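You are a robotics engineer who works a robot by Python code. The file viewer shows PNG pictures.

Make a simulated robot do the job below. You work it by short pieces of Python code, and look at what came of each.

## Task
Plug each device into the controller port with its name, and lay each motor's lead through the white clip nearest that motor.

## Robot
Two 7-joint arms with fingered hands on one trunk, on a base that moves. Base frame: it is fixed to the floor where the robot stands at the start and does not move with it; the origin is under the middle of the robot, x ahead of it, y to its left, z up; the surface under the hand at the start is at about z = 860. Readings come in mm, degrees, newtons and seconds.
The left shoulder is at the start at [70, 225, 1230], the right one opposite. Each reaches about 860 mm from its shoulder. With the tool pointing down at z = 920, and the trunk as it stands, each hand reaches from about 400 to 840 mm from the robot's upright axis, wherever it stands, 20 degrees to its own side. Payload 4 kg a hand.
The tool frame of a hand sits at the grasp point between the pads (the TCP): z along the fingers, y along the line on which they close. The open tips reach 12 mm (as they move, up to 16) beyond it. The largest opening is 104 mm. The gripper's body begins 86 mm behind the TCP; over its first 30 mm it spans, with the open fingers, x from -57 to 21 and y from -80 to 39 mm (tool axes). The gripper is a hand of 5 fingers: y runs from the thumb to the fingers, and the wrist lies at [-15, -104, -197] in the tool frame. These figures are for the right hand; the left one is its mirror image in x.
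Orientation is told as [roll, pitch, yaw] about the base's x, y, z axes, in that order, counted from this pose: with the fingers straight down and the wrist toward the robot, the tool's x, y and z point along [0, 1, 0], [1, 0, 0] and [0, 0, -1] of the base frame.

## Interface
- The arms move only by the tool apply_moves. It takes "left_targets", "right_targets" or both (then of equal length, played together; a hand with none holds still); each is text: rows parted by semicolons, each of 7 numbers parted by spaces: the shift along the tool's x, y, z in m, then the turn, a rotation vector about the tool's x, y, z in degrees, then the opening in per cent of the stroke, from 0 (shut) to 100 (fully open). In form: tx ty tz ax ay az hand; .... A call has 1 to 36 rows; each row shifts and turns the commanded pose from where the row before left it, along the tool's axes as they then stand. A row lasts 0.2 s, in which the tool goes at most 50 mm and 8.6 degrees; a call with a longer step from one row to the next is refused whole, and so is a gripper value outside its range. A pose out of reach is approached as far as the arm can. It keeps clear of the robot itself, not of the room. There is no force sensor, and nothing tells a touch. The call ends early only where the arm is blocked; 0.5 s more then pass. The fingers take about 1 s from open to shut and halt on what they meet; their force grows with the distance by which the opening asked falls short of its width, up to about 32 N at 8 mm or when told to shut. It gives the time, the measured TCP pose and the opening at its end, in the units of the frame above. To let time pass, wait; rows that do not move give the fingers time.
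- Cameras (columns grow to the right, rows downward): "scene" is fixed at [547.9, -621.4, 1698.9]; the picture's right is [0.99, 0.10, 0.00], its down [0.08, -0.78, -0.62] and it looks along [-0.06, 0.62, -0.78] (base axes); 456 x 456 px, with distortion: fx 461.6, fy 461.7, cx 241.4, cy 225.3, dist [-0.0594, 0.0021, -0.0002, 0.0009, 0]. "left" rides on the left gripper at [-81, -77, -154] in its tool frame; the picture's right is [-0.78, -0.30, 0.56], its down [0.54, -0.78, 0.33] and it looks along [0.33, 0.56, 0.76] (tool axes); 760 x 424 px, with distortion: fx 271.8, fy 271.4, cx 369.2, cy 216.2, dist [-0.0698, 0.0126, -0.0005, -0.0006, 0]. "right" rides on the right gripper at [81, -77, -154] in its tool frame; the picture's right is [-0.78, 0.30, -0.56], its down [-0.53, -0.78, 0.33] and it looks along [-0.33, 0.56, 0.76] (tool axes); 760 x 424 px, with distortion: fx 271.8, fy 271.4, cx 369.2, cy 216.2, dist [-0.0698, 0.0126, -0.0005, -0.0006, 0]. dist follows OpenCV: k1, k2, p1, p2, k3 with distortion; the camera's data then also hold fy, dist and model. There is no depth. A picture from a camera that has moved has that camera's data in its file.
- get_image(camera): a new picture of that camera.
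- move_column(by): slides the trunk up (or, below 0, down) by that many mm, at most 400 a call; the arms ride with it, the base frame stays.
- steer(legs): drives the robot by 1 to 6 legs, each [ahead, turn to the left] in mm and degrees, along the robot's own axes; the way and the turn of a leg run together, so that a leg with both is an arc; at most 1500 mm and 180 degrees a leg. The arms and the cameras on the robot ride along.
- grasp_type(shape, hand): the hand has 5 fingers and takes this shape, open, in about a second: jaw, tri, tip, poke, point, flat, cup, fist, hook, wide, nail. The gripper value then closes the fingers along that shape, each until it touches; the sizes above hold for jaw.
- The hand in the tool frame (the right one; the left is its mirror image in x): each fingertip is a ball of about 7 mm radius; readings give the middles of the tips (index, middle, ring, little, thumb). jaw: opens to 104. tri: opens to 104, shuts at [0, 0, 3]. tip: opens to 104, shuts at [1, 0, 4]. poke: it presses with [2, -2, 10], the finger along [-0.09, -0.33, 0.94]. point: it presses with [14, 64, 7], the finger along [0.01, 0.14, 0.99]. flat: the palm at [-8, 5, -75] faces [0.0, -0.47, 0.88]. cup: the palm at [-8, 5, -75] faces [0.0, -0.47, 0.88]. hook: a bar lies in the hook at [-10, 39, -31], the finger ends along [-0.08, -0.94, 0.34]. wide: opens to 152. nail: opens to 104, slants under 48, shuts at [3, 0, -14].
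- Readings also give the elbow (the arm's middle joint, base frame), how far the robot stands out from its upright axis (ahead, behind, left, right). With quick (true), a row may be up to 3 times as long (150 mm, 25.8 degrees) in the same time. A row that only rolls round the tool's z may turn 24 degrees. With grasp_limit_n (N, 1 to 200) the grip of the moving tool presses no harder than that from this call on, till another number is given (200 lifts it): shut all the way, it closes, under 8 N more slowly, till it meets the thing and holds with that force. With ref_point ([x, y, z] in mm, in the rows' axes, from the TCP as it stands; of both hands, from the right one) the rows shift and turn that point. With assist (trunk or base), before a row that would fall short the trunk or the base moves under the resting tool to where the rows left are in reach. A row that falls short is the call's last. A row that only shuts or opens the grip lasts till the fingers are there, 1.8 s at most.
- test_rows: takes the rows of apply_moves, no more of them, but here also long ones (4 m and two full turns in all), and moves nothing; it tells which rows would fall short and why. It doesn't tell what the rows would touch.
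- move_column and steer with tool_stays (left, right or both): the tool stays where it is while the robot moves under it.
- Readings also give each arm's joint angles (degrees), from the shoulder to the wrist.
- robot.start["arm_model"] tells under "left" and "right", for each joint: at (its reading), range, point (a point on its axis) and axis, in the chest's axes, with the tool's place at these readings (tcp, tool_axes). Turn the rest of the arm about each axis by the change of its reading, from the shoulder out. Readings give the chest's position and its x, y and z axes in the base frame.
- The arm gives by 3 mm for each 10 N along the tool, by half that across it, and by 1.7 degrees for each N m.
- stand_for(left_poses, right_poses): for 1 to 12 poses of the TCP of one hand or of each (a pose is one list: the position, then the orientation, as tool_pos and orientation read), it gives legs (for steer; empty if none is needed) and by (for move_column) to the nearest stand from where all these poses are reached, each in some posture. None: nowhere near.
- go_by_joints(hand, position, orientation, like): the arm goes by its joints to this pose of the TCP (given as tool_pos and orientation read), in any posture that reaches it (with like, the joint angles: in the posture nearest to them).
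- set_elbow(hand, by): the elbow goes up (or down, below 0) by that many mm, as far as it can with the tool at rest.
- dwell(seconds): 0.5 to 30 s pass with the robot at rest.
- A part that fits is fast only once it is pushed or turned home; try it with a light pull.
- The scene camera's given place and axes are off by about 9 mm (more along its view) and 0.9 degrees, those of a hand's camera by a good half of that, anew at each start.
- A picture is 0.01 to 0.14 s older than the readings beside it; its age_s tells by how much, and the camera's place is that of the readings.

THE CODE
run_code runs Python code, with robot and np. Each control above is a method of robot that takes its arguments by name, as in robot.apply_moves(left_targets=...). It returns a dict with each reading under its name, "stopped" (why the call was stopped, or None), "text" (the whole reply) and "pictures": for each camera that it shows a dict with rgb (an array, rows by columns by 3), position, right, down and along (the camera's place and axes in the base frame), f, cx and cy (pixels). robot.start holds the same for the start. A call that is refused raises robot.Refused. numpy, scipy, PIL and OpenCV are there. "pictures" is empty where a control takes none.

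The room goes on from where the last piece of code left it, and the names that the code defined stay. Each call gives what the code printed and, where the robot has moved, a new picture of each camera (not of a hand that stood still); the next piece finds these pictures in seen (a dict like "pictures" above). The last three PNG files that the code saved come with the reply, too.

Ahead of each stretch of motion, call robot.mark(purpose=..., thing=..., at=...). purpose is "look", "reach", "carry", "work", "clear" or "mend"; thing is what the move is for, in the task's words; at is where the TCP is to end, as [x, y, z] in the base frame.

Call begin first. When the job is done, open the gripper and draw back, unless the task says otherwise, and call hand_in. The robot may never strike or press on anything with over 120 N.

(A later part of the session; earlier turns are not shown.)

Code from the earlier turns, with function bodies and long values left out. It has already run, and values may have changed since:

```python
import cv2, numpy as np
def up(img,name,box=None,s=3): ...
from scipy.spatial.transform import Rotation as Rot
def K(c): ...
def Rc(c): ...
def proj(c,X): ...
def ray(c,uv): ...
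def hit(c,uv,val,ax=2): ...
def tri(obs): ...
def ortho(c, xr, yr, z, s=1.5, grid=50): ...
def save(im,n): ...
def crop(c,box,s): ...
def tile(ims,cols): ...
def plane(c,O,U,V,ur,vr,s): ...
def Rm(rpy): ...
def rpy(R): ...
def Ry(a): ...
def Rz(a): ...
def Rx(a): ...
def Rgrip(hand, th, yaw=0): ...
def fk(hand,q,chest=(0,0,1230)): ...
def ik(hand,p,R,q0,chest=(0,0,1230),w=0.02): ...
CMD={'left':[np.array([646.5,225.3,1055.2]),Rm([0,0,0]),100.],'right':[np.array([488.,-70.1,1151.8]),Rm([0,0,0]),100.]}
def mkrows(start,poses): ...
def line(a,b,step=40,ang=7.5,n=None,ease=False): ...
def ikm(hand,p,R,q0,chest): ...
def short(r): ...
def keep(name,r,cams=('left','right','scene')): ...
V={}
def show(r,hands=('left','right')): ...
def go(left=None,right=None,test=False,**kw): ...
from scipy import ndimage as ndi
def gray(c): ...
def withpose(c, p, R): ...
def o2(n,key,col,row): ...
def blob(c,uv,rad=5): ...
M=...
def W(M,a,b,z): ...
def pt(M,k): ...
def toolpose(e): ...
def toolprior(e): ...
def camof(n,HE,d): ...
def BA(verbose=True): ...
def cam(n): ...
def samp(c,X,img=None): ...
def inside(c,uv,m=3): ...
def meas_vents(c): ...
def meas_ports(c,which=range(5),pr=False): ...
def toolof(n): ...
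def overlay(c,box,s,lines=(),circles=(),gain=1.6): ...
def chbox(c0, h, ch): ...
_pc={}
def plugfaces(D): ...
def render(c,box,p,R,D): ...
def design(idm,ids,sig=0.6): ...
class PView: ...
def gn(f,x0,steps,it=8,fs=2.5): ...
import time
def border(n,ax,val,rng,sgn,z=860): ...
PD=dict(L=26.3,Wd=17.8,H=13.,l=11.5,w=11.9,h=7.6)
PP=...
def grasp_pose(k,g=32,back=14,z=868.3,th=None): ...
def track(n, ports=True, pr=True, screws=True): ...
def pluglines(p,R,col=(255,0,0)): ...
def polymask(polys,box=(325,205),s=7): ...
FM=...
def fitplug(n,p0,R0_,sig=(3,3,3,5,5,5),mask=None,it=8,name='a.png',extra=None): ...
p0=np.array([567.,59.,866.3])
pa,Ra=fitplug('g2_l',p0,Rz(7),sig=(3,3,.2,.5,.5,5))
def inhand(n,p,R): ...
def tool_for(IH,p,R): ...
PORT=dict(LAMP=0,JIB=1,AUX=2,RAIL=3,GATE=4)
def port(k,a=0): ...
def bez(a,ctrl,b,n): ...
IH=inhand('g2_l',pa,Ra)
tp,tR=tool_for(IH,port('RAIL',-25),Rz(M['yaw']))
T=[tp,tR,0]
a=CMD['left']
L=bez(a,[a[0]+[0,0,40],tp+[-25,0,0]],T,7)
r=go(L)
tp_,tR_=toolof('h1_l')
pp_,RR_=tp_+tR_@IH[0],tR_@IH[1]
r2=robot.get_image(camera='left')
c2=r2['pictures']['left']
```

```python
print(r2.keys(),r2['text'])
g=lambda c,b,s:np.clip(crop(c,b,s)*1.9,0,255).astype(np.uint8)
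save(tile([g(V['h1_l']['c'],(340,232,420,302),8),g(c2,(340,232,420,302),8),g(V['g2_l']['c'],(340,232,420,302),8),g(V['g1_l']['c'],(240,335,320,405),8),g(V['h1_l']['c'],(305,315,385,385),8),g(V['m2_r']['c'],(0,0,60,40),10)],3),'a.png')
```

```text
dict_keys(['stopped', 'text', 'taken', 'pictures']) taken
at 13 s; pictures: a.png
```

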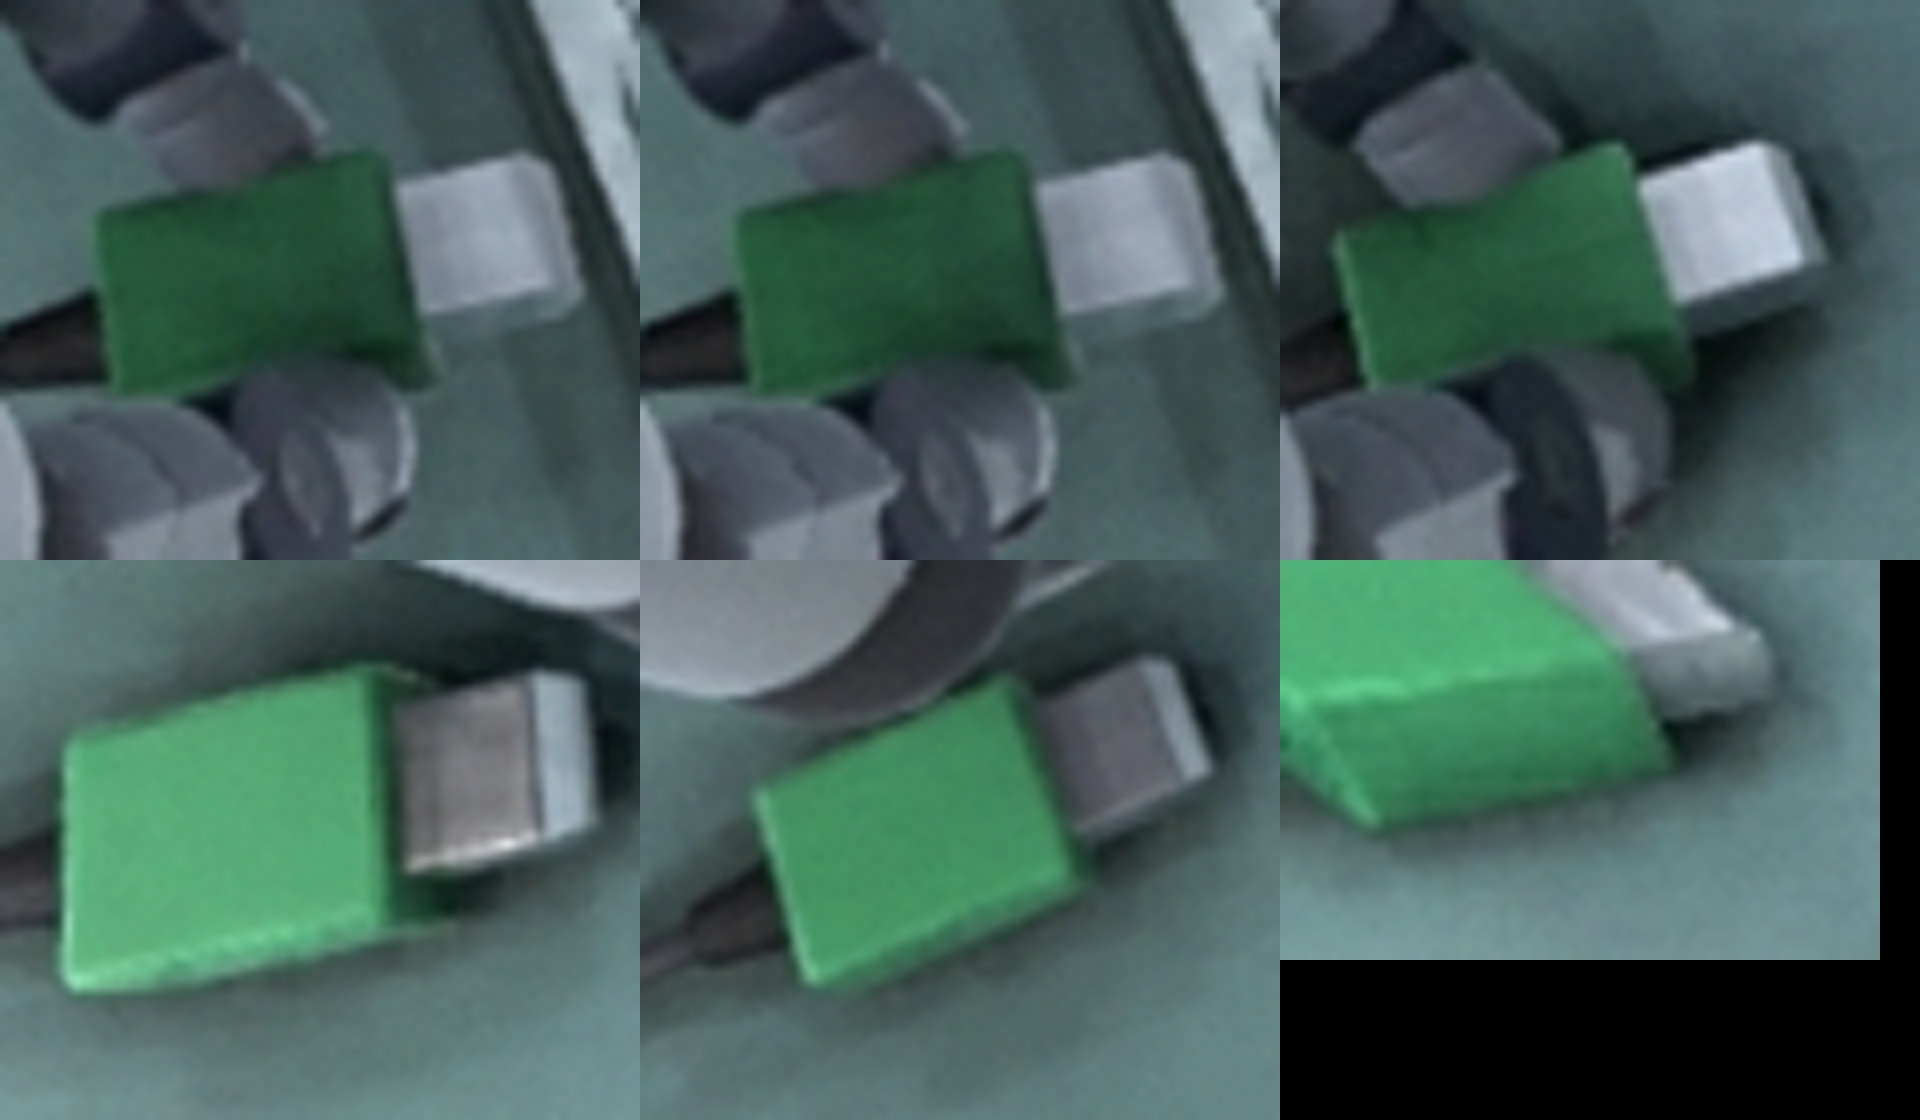

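```python
def frustum(x0,x1,w0,h0,w1,h1):
    A=np.array([[x0,s*w0/2,t*h0/2] for s,t in((-1,-1),(1,-1),(1,1),(-1,1))]);B=np.array([[x1,s*w1/2,t*h1/2] for s,t in((-1,-1),(1,-1),(1,1),(-1,1))])
    F=[(np.array([1.,0,0]),B)]
    for i in range(4):
        j=(i+1)%4; q=np.array([A[i],A[j],B[j],B[i]]); n=np.cross(q[1]-q[0],q[3]-q[0]); 
        if n@(q.mean(0)*[0,1,1])<0: n=-n
        F.append((n,q))
    return F
PD=dict(L=26.3,Wd=17.8,H=13.,l=11.,w=11.9,h=7.6,tl=2.,tw=1.5)
_pc.clear()
def plugfaces(D):
    key=tuple(round(D[k],4) for k in PD)
    if key not in _pc:
        met=frustum(0,D['l'],D['w'],D['h'],D['w'],D['h'])[1:]+frustum(D['l'],D['l']+D['tl'],D['w'],D['h'],D['w']-2*D['tw'],D['h']-2*D['tw'])
        _pc[key]=(chbox((-D['L']/2,0,0),(D['L']/2,D['Wd']/2,D['H']/2),0.7),met,chbox((-D['L']-4.5,0,0),(4.5,3.2,3.2),1.8))
    return _pc[key]
t0=time.time()
mt=np.zeros((424,760),bool); mt[:340]=True
mt2=np.zeros((424,760),np.uint8); cv2.ellipse(mt2,(318,305),(38,31),0,0,360,1,-1)
sets={'JIB':[('g1_l',mt),('g2_l',mt),('m2_l',None),('m1_r',None),('m2_r',None)],'LAMP':[('h1_l',mt2>0),('m2_l',None),('m1_r',None),('m2_r',None)]}
pv={k:[PView(cam(n),np.array(PP[k][:3]),Rz(PP[k][3]),PD,mask=m,pad=3) for n,m in l] for k,l in sets.items()}
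d0=np.array(list(PD.values()))
def f(x):
    D=dict(zip(PD,x[7:])); o=[4*(x[7:]-d0)/.7]
    for i,k in enumerate(pv): o+=[v.res(np.array([x[3*i],x[3*i+1],x[6]]),Rz(x[3*i+2]),D) for v in pv[k]]
    return np.concatenate(o)
xx,sd,rms=gn(f,np.r_[495.8,10.6,1.5,571.9,-32,7,866.3,d0],[.2,.2,.7,.2,.2,.7,.2]+[.3]*8,it=6)
print(xx.round(2),sd.round(2),rms,time.time()-t0)
D=dict(zip(PD,xx[7:]))
save(tile([v.pic(np.array([xx[3*i],xx[3*i+1],xx[6]]),Rz(xx[3*i+2]),D,4) for i,k in enumerate(pv) for v in pv[k]],2),'a.png')
```

```text
[ 4.9547e+02  1.0380e+01  2.7200e+00  5.7144e+02 -3.2030e+01  7.1900e+00
  8.6652e+02  2.5820e+01  1.7660e+01  1.3000e+01  1.0670e+01  1.2030e+01
  5.4500e+00  1.8800e+00  5.8000e-01] [0.01 0.01 0.03 0.01 0.01 0.04 0.02 0.01 0.02 0.03 0.02 0.01 0.03 0.02
 0.02] 0.8937631203335719 34.92226576805115
at 13 s; pictures: none, as the robot has not moved
```

View /workdir/runs/start0/a.png

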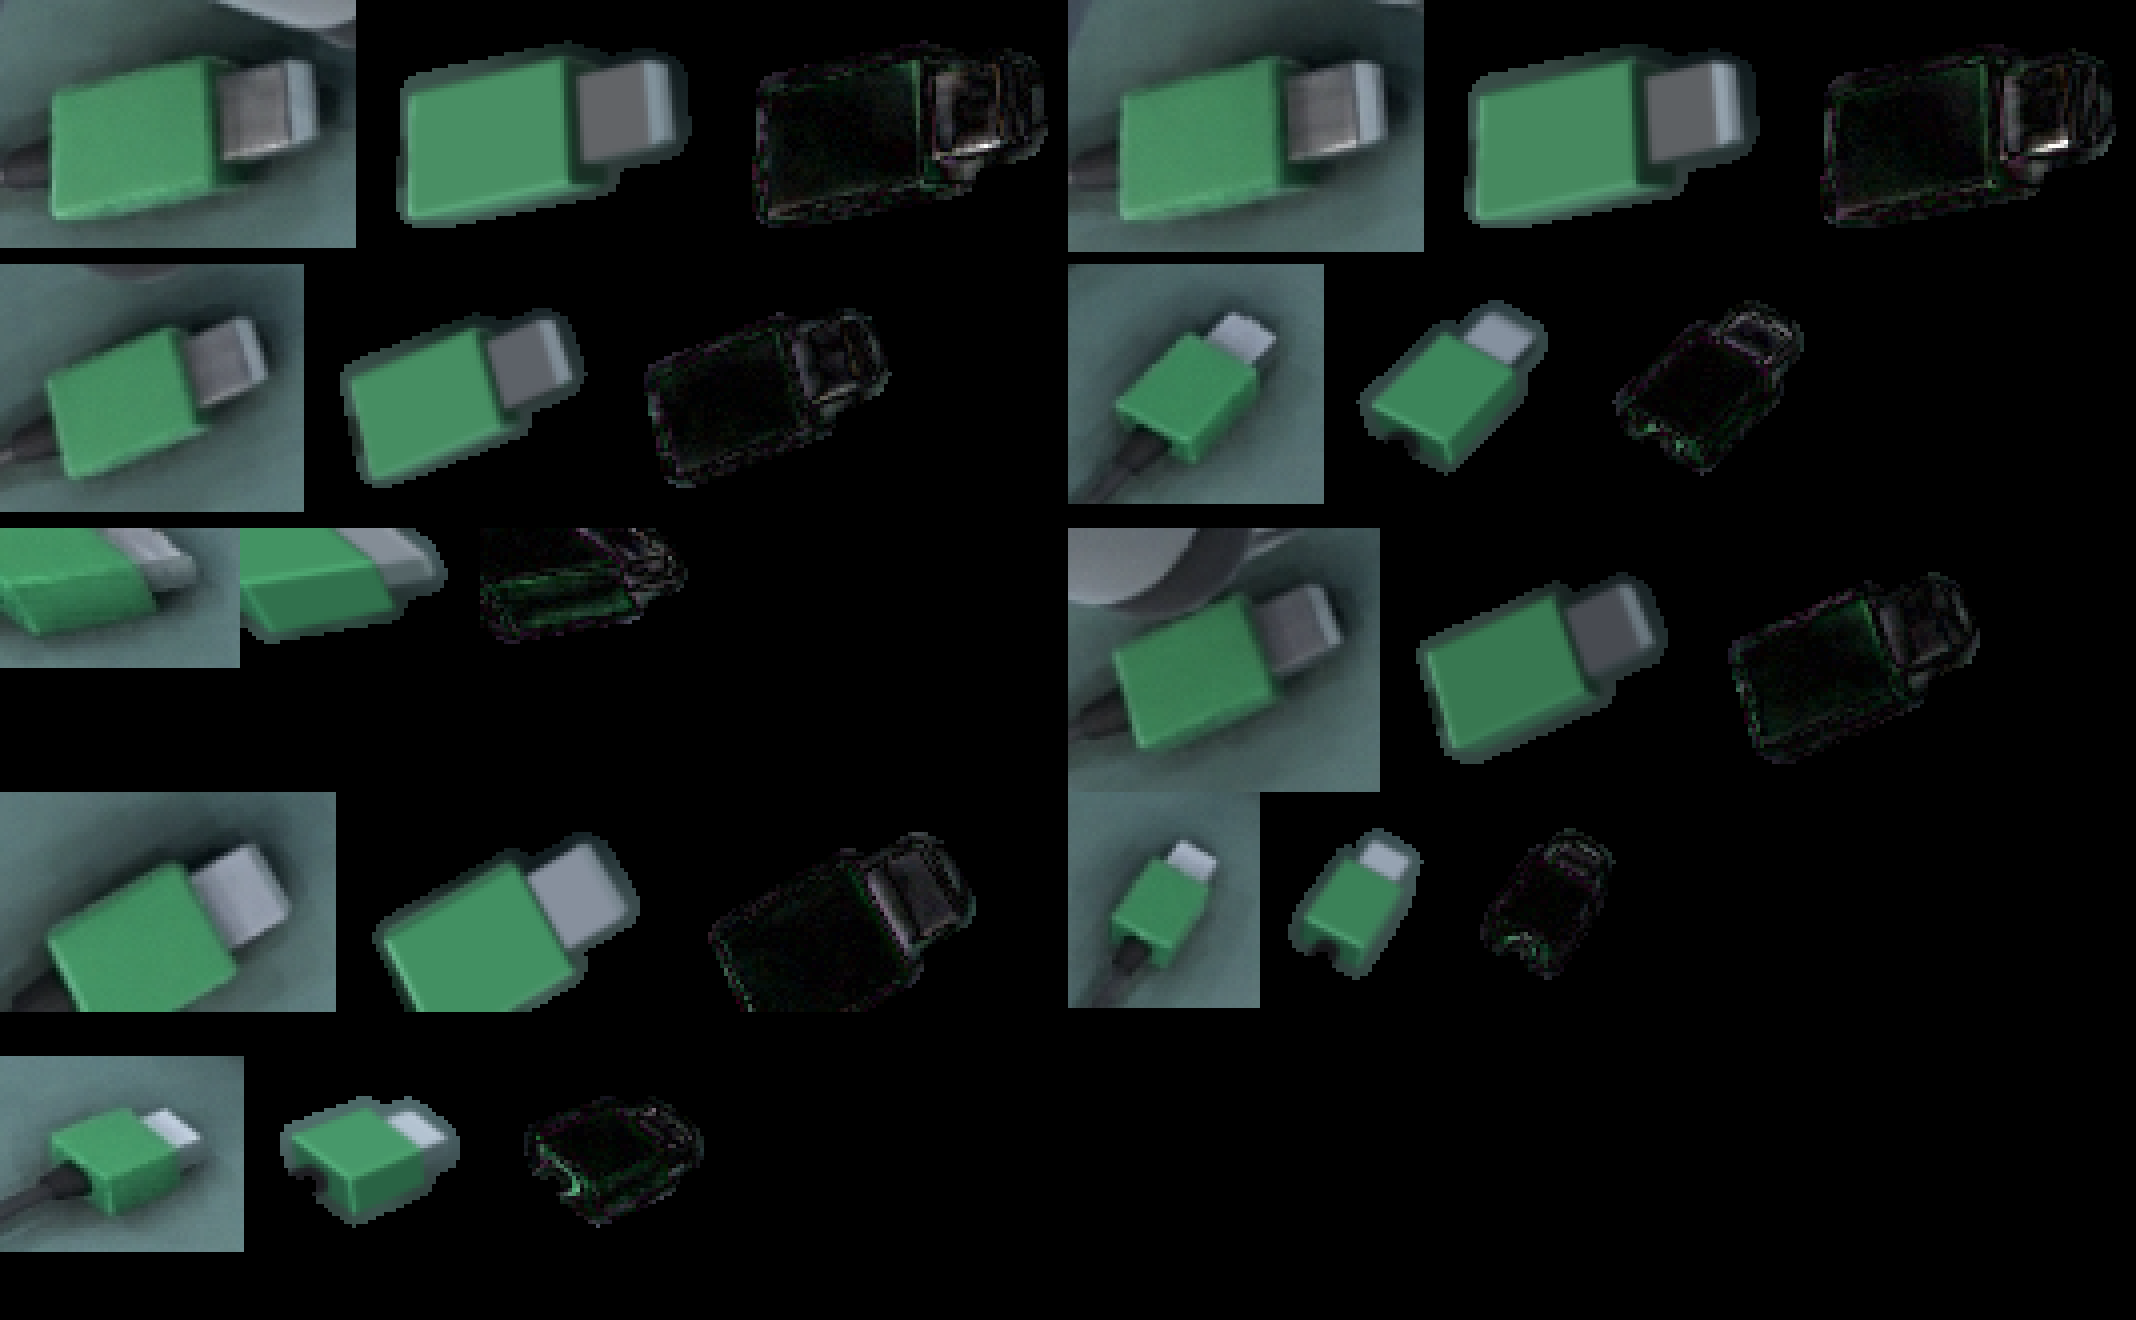

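```python
PD.update(L=25.9,Wd=17.7,H=13.,l=10.7,w=12.,h=5.7,tl=1.9,tw=0.7); _pc.clear()
PP['JIB']=[495.5,10.4,866.5,2.5]; PP['LAMP']=[571.5,-32.0,866.5,7.2]
FM1=polymask([[(0,385),(120,400),(190,392),(235,360),(300,345),(370,355),(410,395),(430,450),(420,560),(0,700)],[(100,110),(150,185),(190,198),(260,182),(320,162),(335,125),(260,50),(200,40)]],box=(340,232),s=8)
def fitplug(n,p0,R0_,sig=(3,3,3,5,5,5),mask=None,it=8,name=None,extra=None,x0=None,pr=True):
    c=cam(n); mask=FM if mask is None else mask
    x=np.zeros(6) if x0 is None else np.array(x0,float)
    pose=lambda x:(p0+x[:3],Rot.from_rotvec(x[3:],degrees=True).as_matrix()@R0_)
    for rep in range(2):
        v=PView(c,*pose(x),PD,mask=mask,pad=5 if rep==0 else 4)
        v.ids=sorted(set(v.ids)|set(np.unique(render(c,v.box,pose(x)[0],Ry(-12)@pose(x)[1],PD))[1:]))
        def f(x):
            p,R=pose(x); o=[v.res(p,R,PD),4*x/np.array(sig)]
            if extra: o.append(4*extra(p,R))
            return np.concatenate(o)
        x,sd,rms=gn(f,x,[.2,.2,.2,.8,.8,.8],it=it)
    p,R=pose(x)
    if pr: print(n,'front',p.round(2),'rpy',Rot.from_matrix(R).as_euler('xyz',degrees=True).round(1),'nose',(p+R@[12.6,0,0]).round(2),'sd*4',(4*sd).round(2),'rms',round(rms,3))
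    if name:
        o=overlay(c,(335,215,435,315),6,lines=pluglines(p,R)); q=v.pic(p,R,PD,5); oo=np.zeros((max(o.shape[0],q.shape[0]),o.shape[1]+q.shape[1],3),np.uint8)
        oo[:o.shape[0],:o.shape[1]]=o; oo[:q.shape[0],o.shape[1]:]=q; save(oo,name)
    return p,R
pa,Ra=fitplug('g2_l',pa,Ra,sig=(3,3,3,8,8,5))
for pit in (0,-8,-16):
    pb,Rb=fitplug('h1_l',np.array([612.3,2.5,903.]),Rz(-6),sig=(3,3,3,10,20,10),mask=FM1,x0=[0,0,0,0,pit,0],name='b%d.png'%-pit)
tp_,tR_=toolof('h1_l'); tips=[tp_+tR_@np.array(V['h1_l']['r']['left_fingertips'][i]) for i in (0,4)]
print('tips in plug frame',[(Rb.T@(t-pb)).round(1) for t in tips])
tp_,tR_=toolof('g2_l'); tips=[tp_+tR_@np.array(V['g2_l']['r']['left_fingertips'][i]) for i in (0,4)]
print('on table',[(Ra.T@(t-pa)).round(1) for t in tips])
```

```text
g2_l front [567.03  58.73 868.26] rpy [-2.1  0.1  5.3] nose [579.57  59.9  868.24] sd*4 [0.09 0.21 0.42 0.9  0.81 0.45] rms 0.846
h1_l front [612.5    1.22 905.62] rpy [ 1.3 -4.6 -6.9] nose [ 6.2497e+02 -2.9000e-01  9.0663e+02] sd*4 [0.07 0.28 0.57 1.37 1.02 0.46] rms 0.678
h1_l front [612.5    1.26 905.53] rpy [ 1.  -4.4 -6.9] nose [ 6.2497e+02 -2.5000e-01  9.0650e+02] sd*4 [0.07 0.29 0.57 1.36 1.03 0.46] rms 0.678
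h1_l front [612.5    1.22 905.64] rpy [ 1.1 -4.4 -6.9] nose [ 6.2497e+02 -2.9000e-01  9.0661e+02] sd*4 [0.07 0.27 0.55 1.38 1.01 0.46] rms 0.678
tips in plug frame [array([-14.1,  13. ,   4.1]), array([-12.2, -15.1,   3.7])]
on table [array([-13.1,  12.8,   1.7]), array([-12.8, -11.8,   1.2])]
at 13 s; pictures: b0.png, b8.png, b16.png
```

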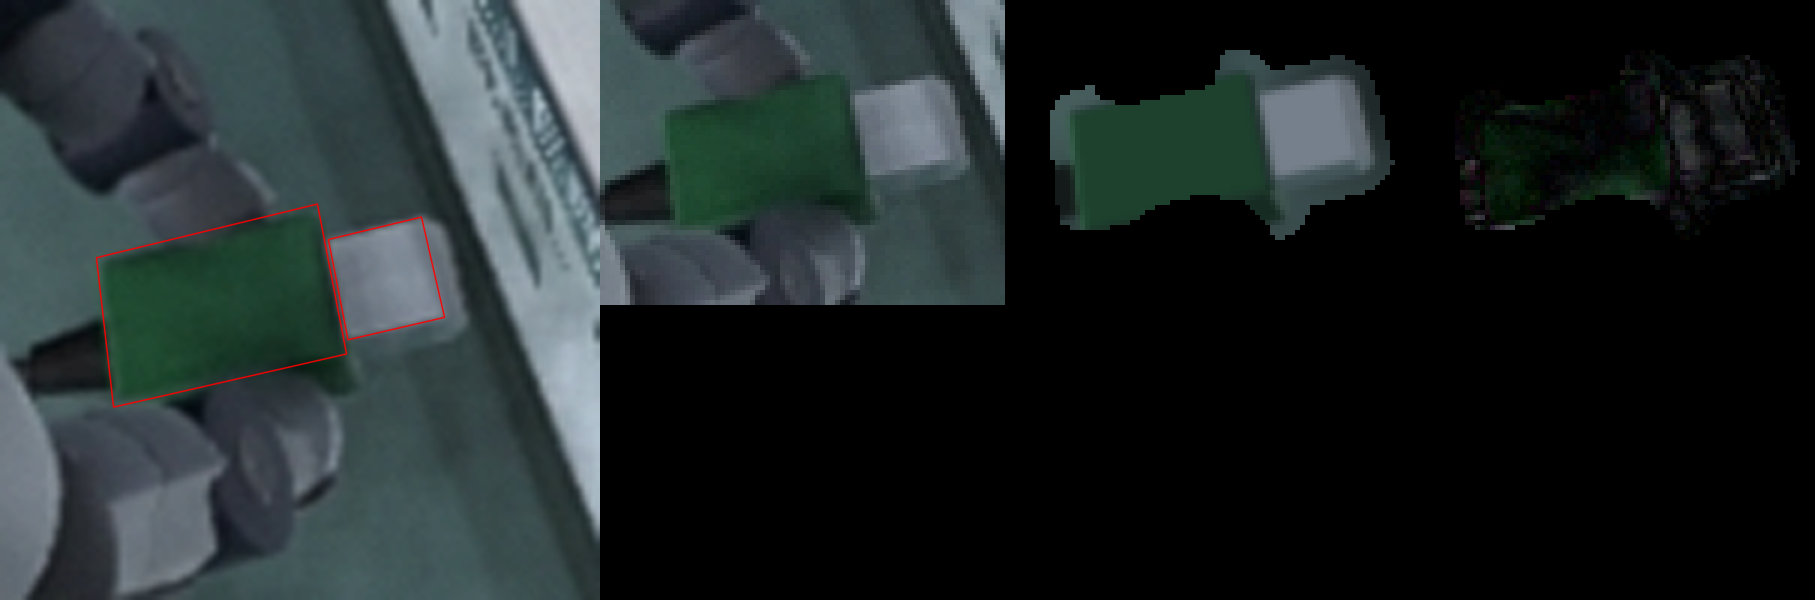

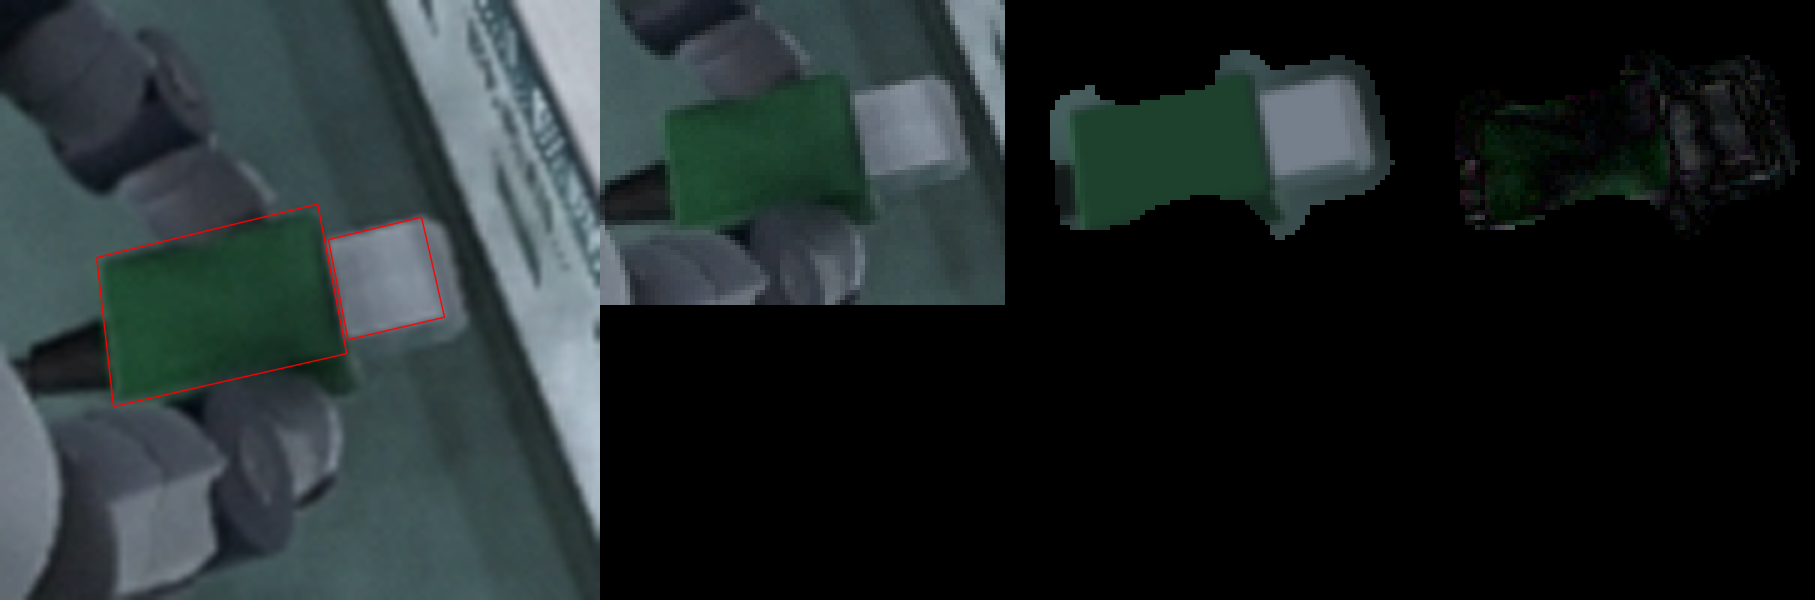

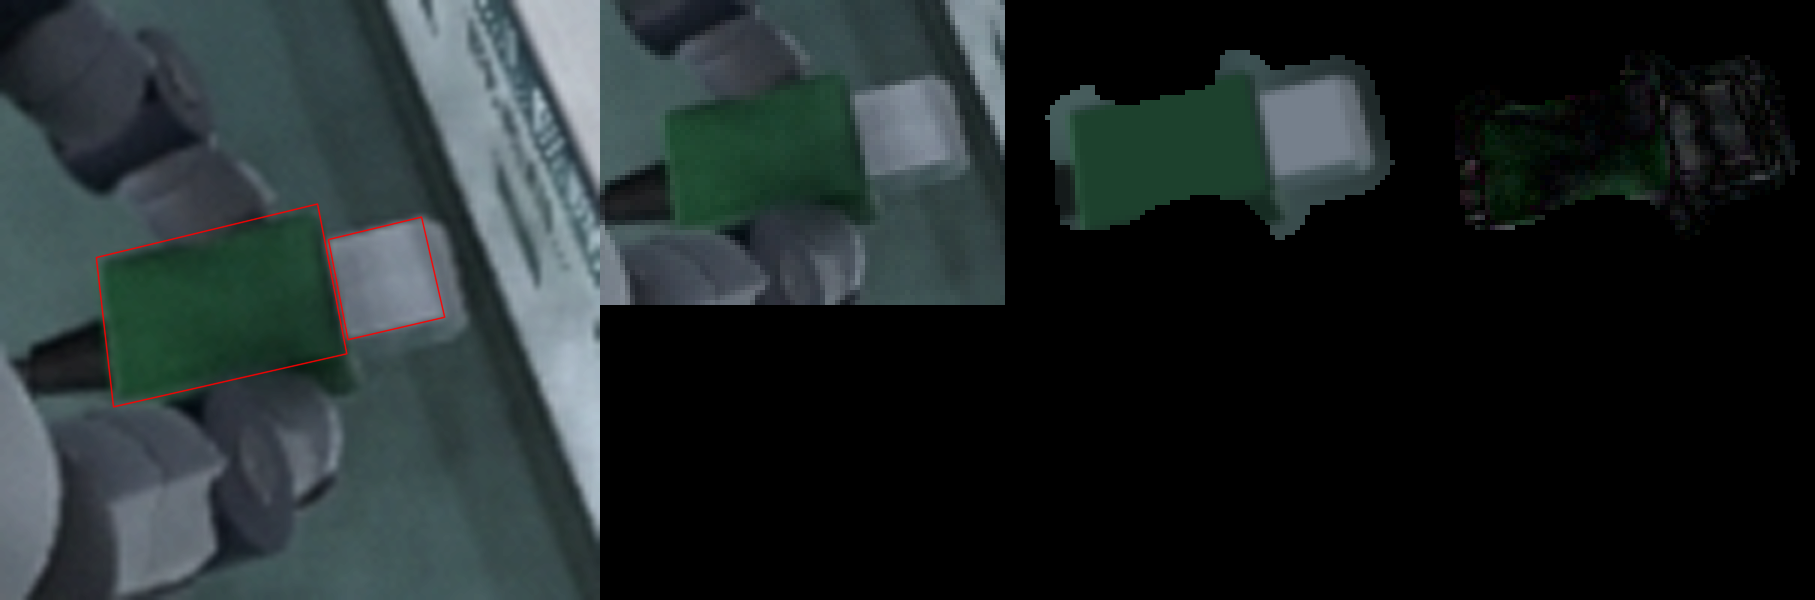

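View /workdir/runs/start0/b8.png

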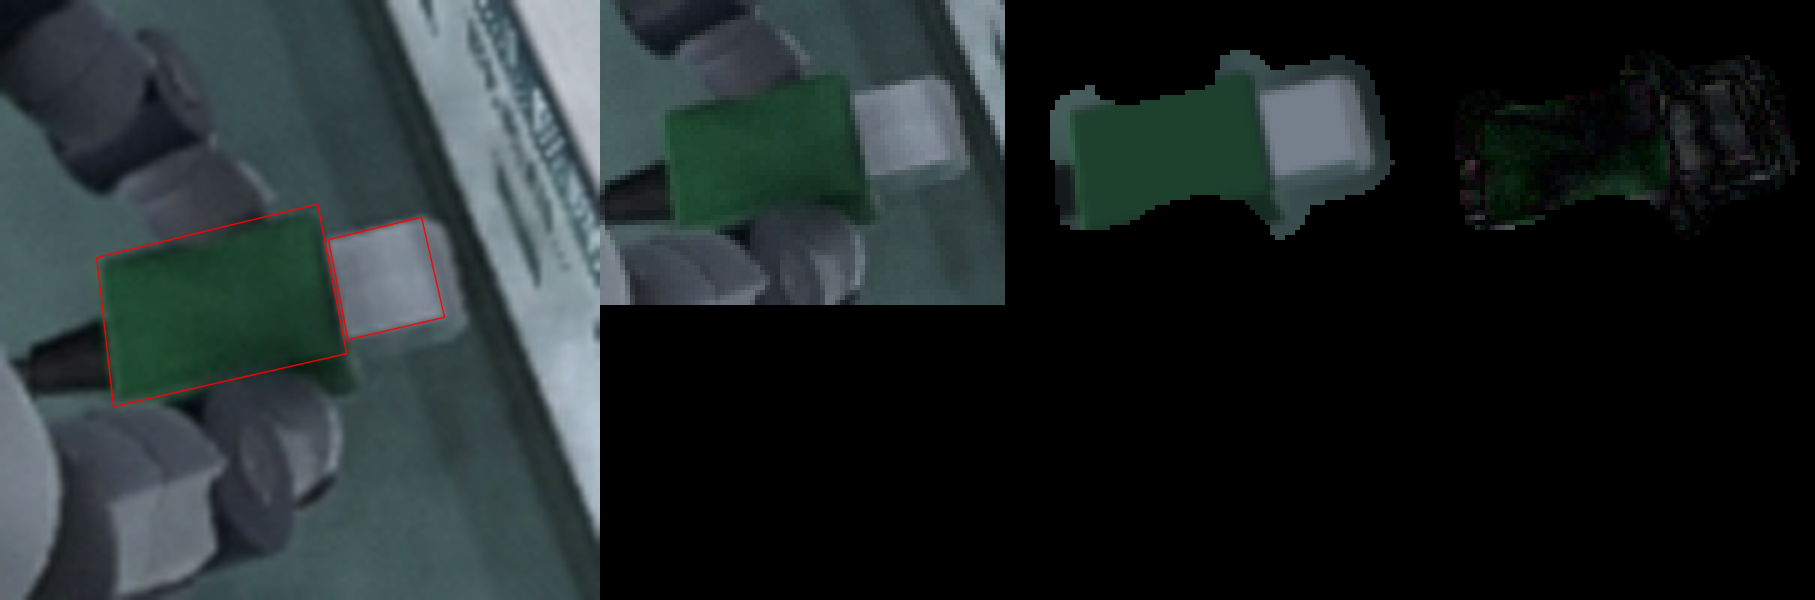

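```python
pb=np.array([612.5,1.45,905.2]); Rb=Rot.from_euler('xyz',[1.5,-4.5,-6.9],degrees=True).as_matrix()
IH=inhand('h1_l',pb,Rb)
def cmd_for(n,tp,tR):
    ap,aR=toolof(n); e=V[n]['cmd']
    return [tp-(ap-e[0]),tR@aR.T@e[1],0]
T=cmd_for('h1_l',*tool_for(IH,port('RAIL',-17),Rz(M['yaw'])))
T2=cmd_for('h1_l',*tool_for(IH,port('RAIL',4),Rz(M['yaw'])))
L=line(CMD['left'],T,n=3)
print(T[0],rpy(T[1]),short(go(L+[T2],test=True)))
r=go(L); show(r,['left']); keep('h2',r,['left']); track('h2_l',ports=False)
tp_,tR_=toolof('h2_l'); pp_,RR_=tp_+tR_@IH[0],tR_@IH[1]
print('predicted',pp_.round(2),Rot.from_matrix(RR_).as_euler('xyz',degrees=True).round(1),'port',port('RAIL').round(2))
pc,Rc_=fitplug('h2_l',pp_,RR_,sig=(3,3,3,10,20,10),mask=FM1)
def portlines(k,col=(0,255,255)):
    q=[port(k)+[0,s*6.7,t*4.6] for s,t in((-1,-1),(1,-1),(1,1),(-1,1))]; return [(q[i],q[(i+1)%4],col) for i in range(4)]
save(overlay(cam('h2_l'),(325,205,475,340),7,lines=pluglines(pp_,RR_)+portlines('RAIL')),'a.png')
```

```text
[598.04231412   4.69070286 911.94518411] [-20.37413259   0.52339396  99.85402456] every row is in reach
t 14.6 stopped None chest [-0.2, -1.4, 1321.6]
left [598.6   3.4 911.2] [-20.4, 0.4, 99.6] err [ 0.6 -1.3 -0.7] [ 0.13 -0.   -0.25] open 11.4 q [58.2, -15.0, -75.9, 38.8, 21.0, -104.9, 158.6] elbow [339.8, 123.0, 1161.8]
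   tips [[-0.5, 10.9, 3.8], [8.2, -2.1, -59.5], [25.2, -3.8, -66.6], [37.5, -6.0, -71.6], [-6.7, -14.5, 3.6]]
h2_l 30 rms 0.04 dv [-0.2  -1.13 -0.52  0.02 -0.1  -0.04] tool [597.64   3.2  911.46] minus cmd [-0.4  -1.49 -0.49] [ 0.14 -0.1  -0.29]
predicted [615.38   2.81 905.32] [ 0.1 -0.3  0. ] port [633.87   3.87 904.61]
h2_l front [615.98   4.82 906.89] rpy [-1.   8.2 17.6] nose [627.87   8.59 905.09] sd*4 [0.11 0.29 0.66 1.37 0.93 0.45] rms 1.226
at 15 s; pictures: scene, left, a.png
```

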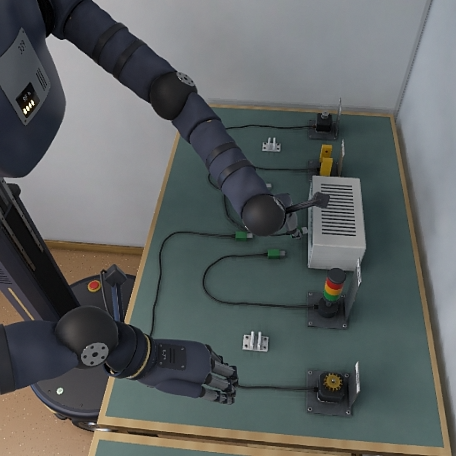

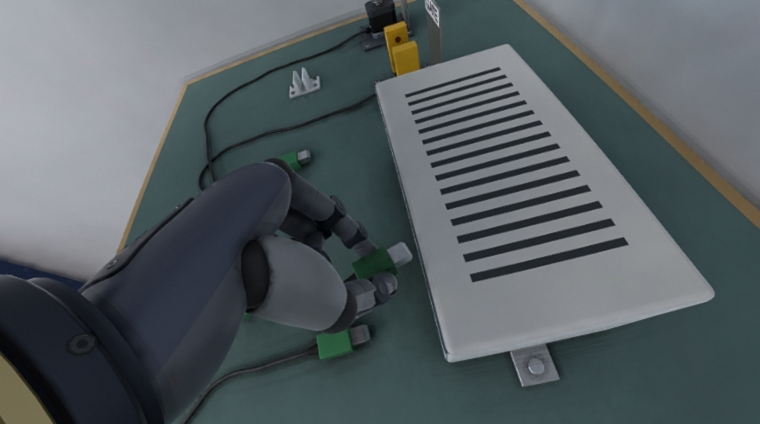

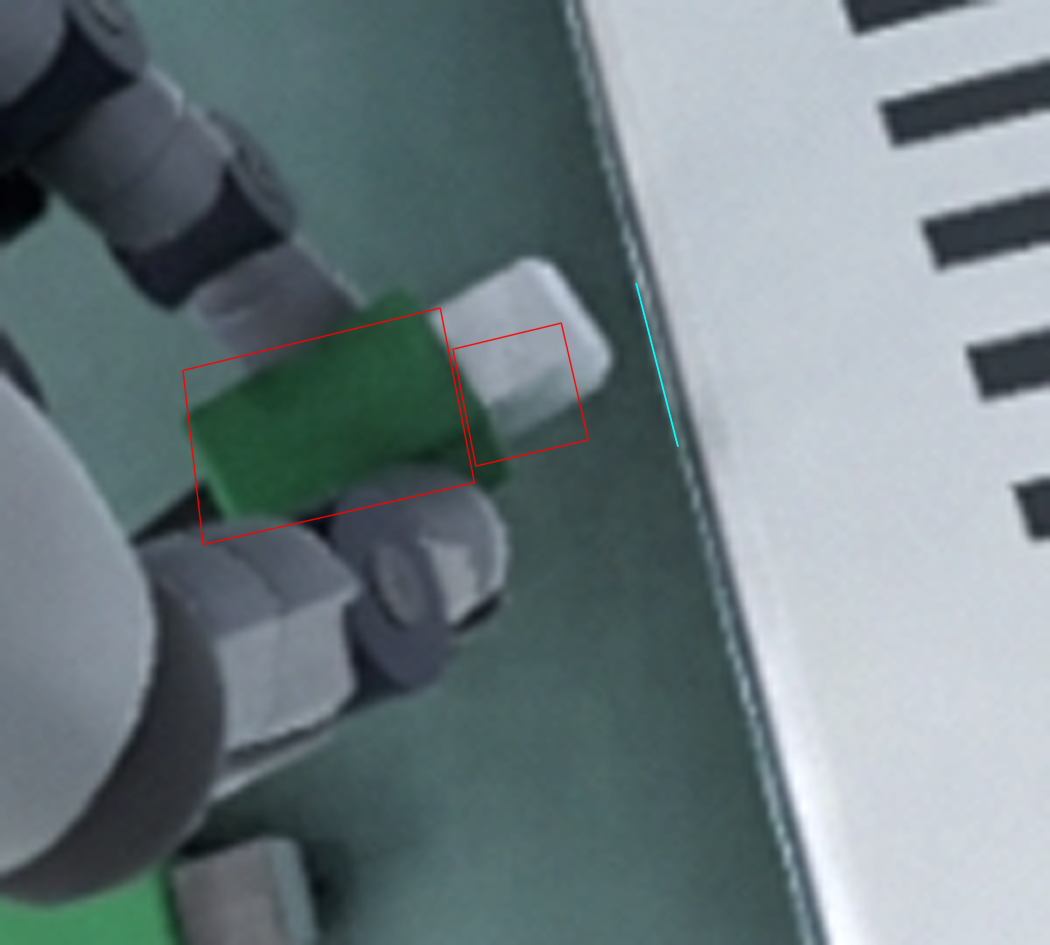

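```python
c2=robot.get_image(camera='left')['pictures']['left']
c0=CMD['left']
r=go([[c0[0],c0[1],0]],grasp_limit_n=12); show(r,['left']); keep('h3',r,['left']); track('h3_l',ports=False)
save(tile([g(V['h2_l']['c'],(330,222,430,312),7),g(c2,(330,222,430,312),7),g(V['h3_l']['c'],(330,222,430,312),7)],3),'a.png')
```

```text
t 15.6 stopped None chest [-0.3, -1.6, 1321.6]
left [598.4   3.5 911.1] [-20.4, 0.4, 99.6] err [ 0.4 -1.2 -0.8] [ 0.13 -0.   -0.25] open 10.5 q [58.2, -14.9, -75.9, 38.8, 21.0, -104.9, 158.6] elbow [339.8, 123.0, 1161.8]
   tips [[-1.2, 11.9, 3.4], [8.2, -2.1, -59.5], [25.2, -3.8, -66.6], [37.5, -6.0, -71.6], [-1.8, -16.2, 3.8]]
h3_l 30 rms 0.03 dv [-0.19 -1.08 -0.62  0.06 -0.11 -0.04] tool [597.59   3.22 911.22] minus cmd [-0.46 -1.47 -0.72] [ 0.19 -0.12 -0.3 ]
at 16 s; pictures: scene
```

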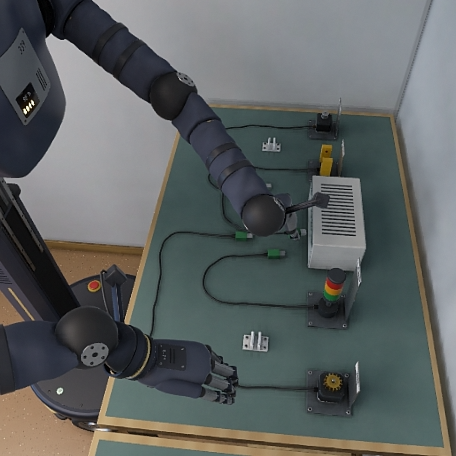

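View /workdir/runs/start0/a.png

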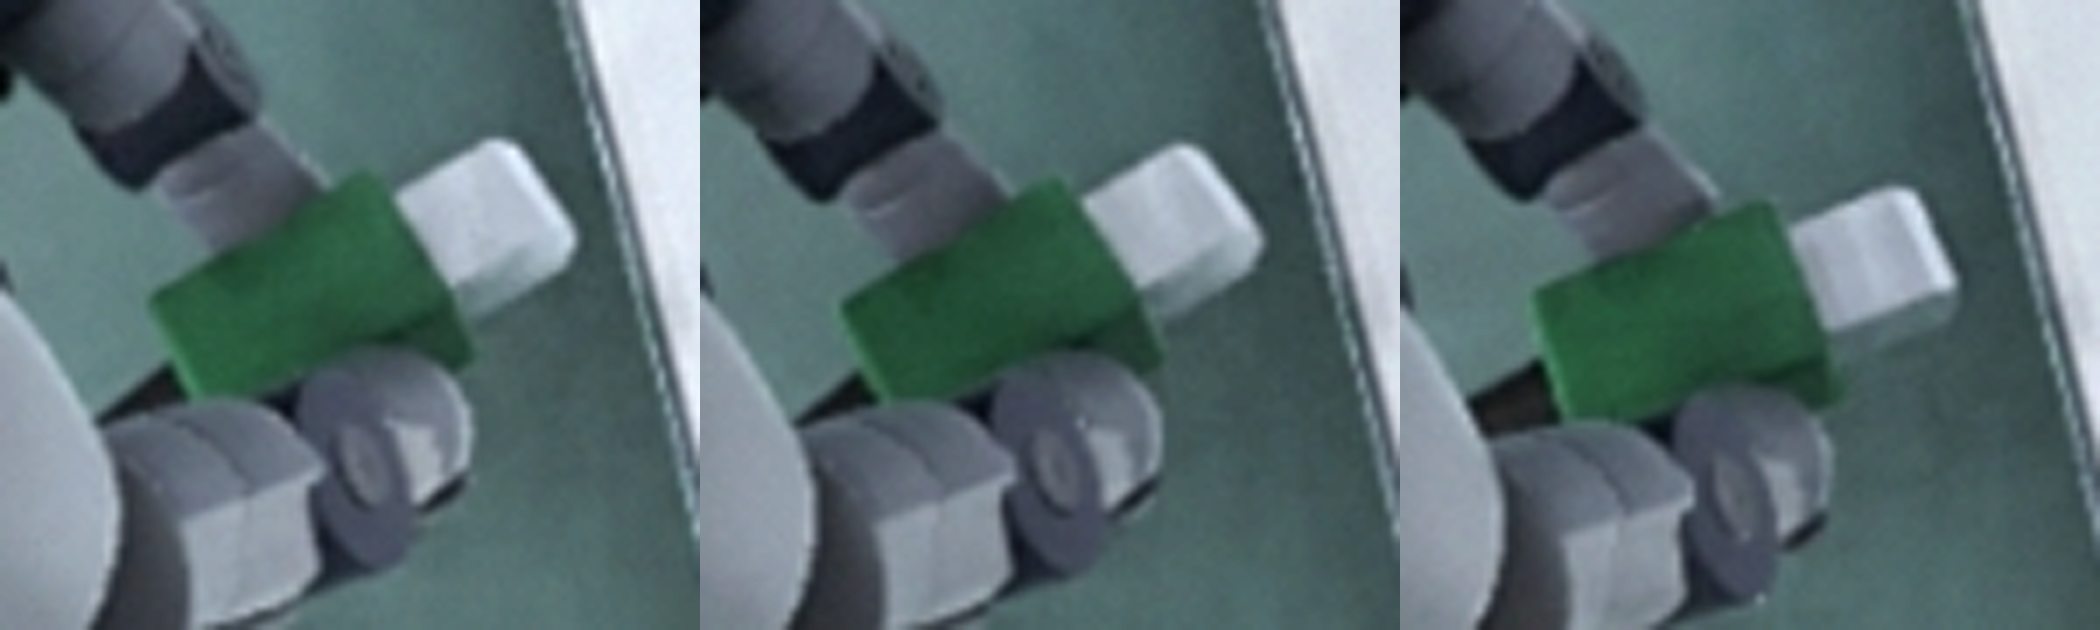

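```python
def automask(c,p,R):
    im=cv2.GaussianBlur(c['rgb'].astype(np.float32),(3,3),0.7)
    neutral=(im[...,1]-(im[...,0]+im[...,2])/2)/(im.mean(2)+10)<0.02
    m=ndi.binary_dilation(ndi.binary_opening(neutral,iterations=1),iterations=1)
    q=proj(c,np.array([[x,y,z] for x in(-1,17) for y in(-8.5,8.5) for z in(-4,5)])@R.T+p)
    k=np.zeros(m.shape,np.uint8); cv2.fillConvexPoly(k,cv2.convexHull(np.round(q).astype(np.int32)),1)
    m&=(k==0)
    # the controller
    q=proj(c,[W(M,0,b,z) for b in(-98,98) for z in(860,M['top'])]+[W(M,40,b,M['top']) for b in(-98,98)])
    k=np.zeros(m.shape,np.uint8); cv2.fillConvexPoly(k,cv2.convexHull(np.round(q).astype(np.int32)),1)
    return m|ndi.binary_dilation(k>0,iterations=1)
def fit2(n,p,R,name=None,sig=(4,4,4,15,15,15),reps=2):
    for i in range(reps):
        p,R=fitplug(n,p,R,sig=sig,mask=automask(cam(n),p,R),name=name if i==reps-1 else None,pr=i==reps-1,it=6)
    tp_,tR_=toolof(n); tips=[tp_+tR_@np.array(V[n]['r']['left_fingertips'][i]) for i in (0,4)]
    print('    tips in plug frame',[(R.T@(t-p)).round(1) for t in tips])
    return p,R
fit2('g1_l',np.array([566.7,62.9,866.5]),Rz(8))
fit2('g2_l',np.array([567,59.4,866.5]),Rz(5))
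fit2('h1_l',pb,Rb)
fit2('h2_l',np.array([615,5,907.]),Rz(18))
pc,Rc_=fit2('h3_l',np.array([613,3,905.]),Rz(7),name='a.png')
```

```text
g1_l front [566.67  62.39 868.41] rpy [-0.2 -1.9  7.6] nose [579.16  64.05 868.82] sd*4 [0.08 0.24 0.52 0.65 0.71 0.38] rms 0.749
    tips in plug frame [array([-16.2,  22.9,   2.1]), array([-16. , -23. ,   2.2])]
g2_l front [567.06  58.63 868.5 ] rpy [-2.6  0.1  5.1] nose [579.61  59.74 868.49] sd*4 [0.09 0.21 0.44 0.84 0.83 0.43] rms 0.914
    tips in plug frame [array([-13.2,  12.8,   1.6]), array([-12.8, -11.8,   0.9])]
h1_l front [612.51   1.25 905.51] rpy [ 1.3 -4.7 -6.8] nose [ 6.2497e+02 -2.3000e-01  9.0655e+02] sd*4 [0.07 0.27 0.55 1.25 1.11 0.48] rms 0.767
    tips in plug frame [array([-14.1,  13. ,   4.3]), array([-12.2, -15.1,   3.9])]
h2_l front [616.04   5.99 908.06] rpy [-7.7  1.5 18.7] nose [627.97  10.02 907.73] sd*4 [0.06 0.18 0.38 1.1  0.92 0.37] rms 0.85
    tips in plug frame [array([-14.8,  13.7,   1.4]), array([-13.2, -12.4,   0.5])]
h3_l front [613.53   3.89 905.13] rpy [-3.5  3.6 10.4] nose [625.9    6.17 904.34] sd*4 [0.09 0.24 0.49 1.08 1.   0.43] rms 0.729
    tips in plug frame [array([-13.5,  13.9,   3.3]), array([-13.2, -14.2,   1.6])]
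at 16 s; pictures: a.png
```

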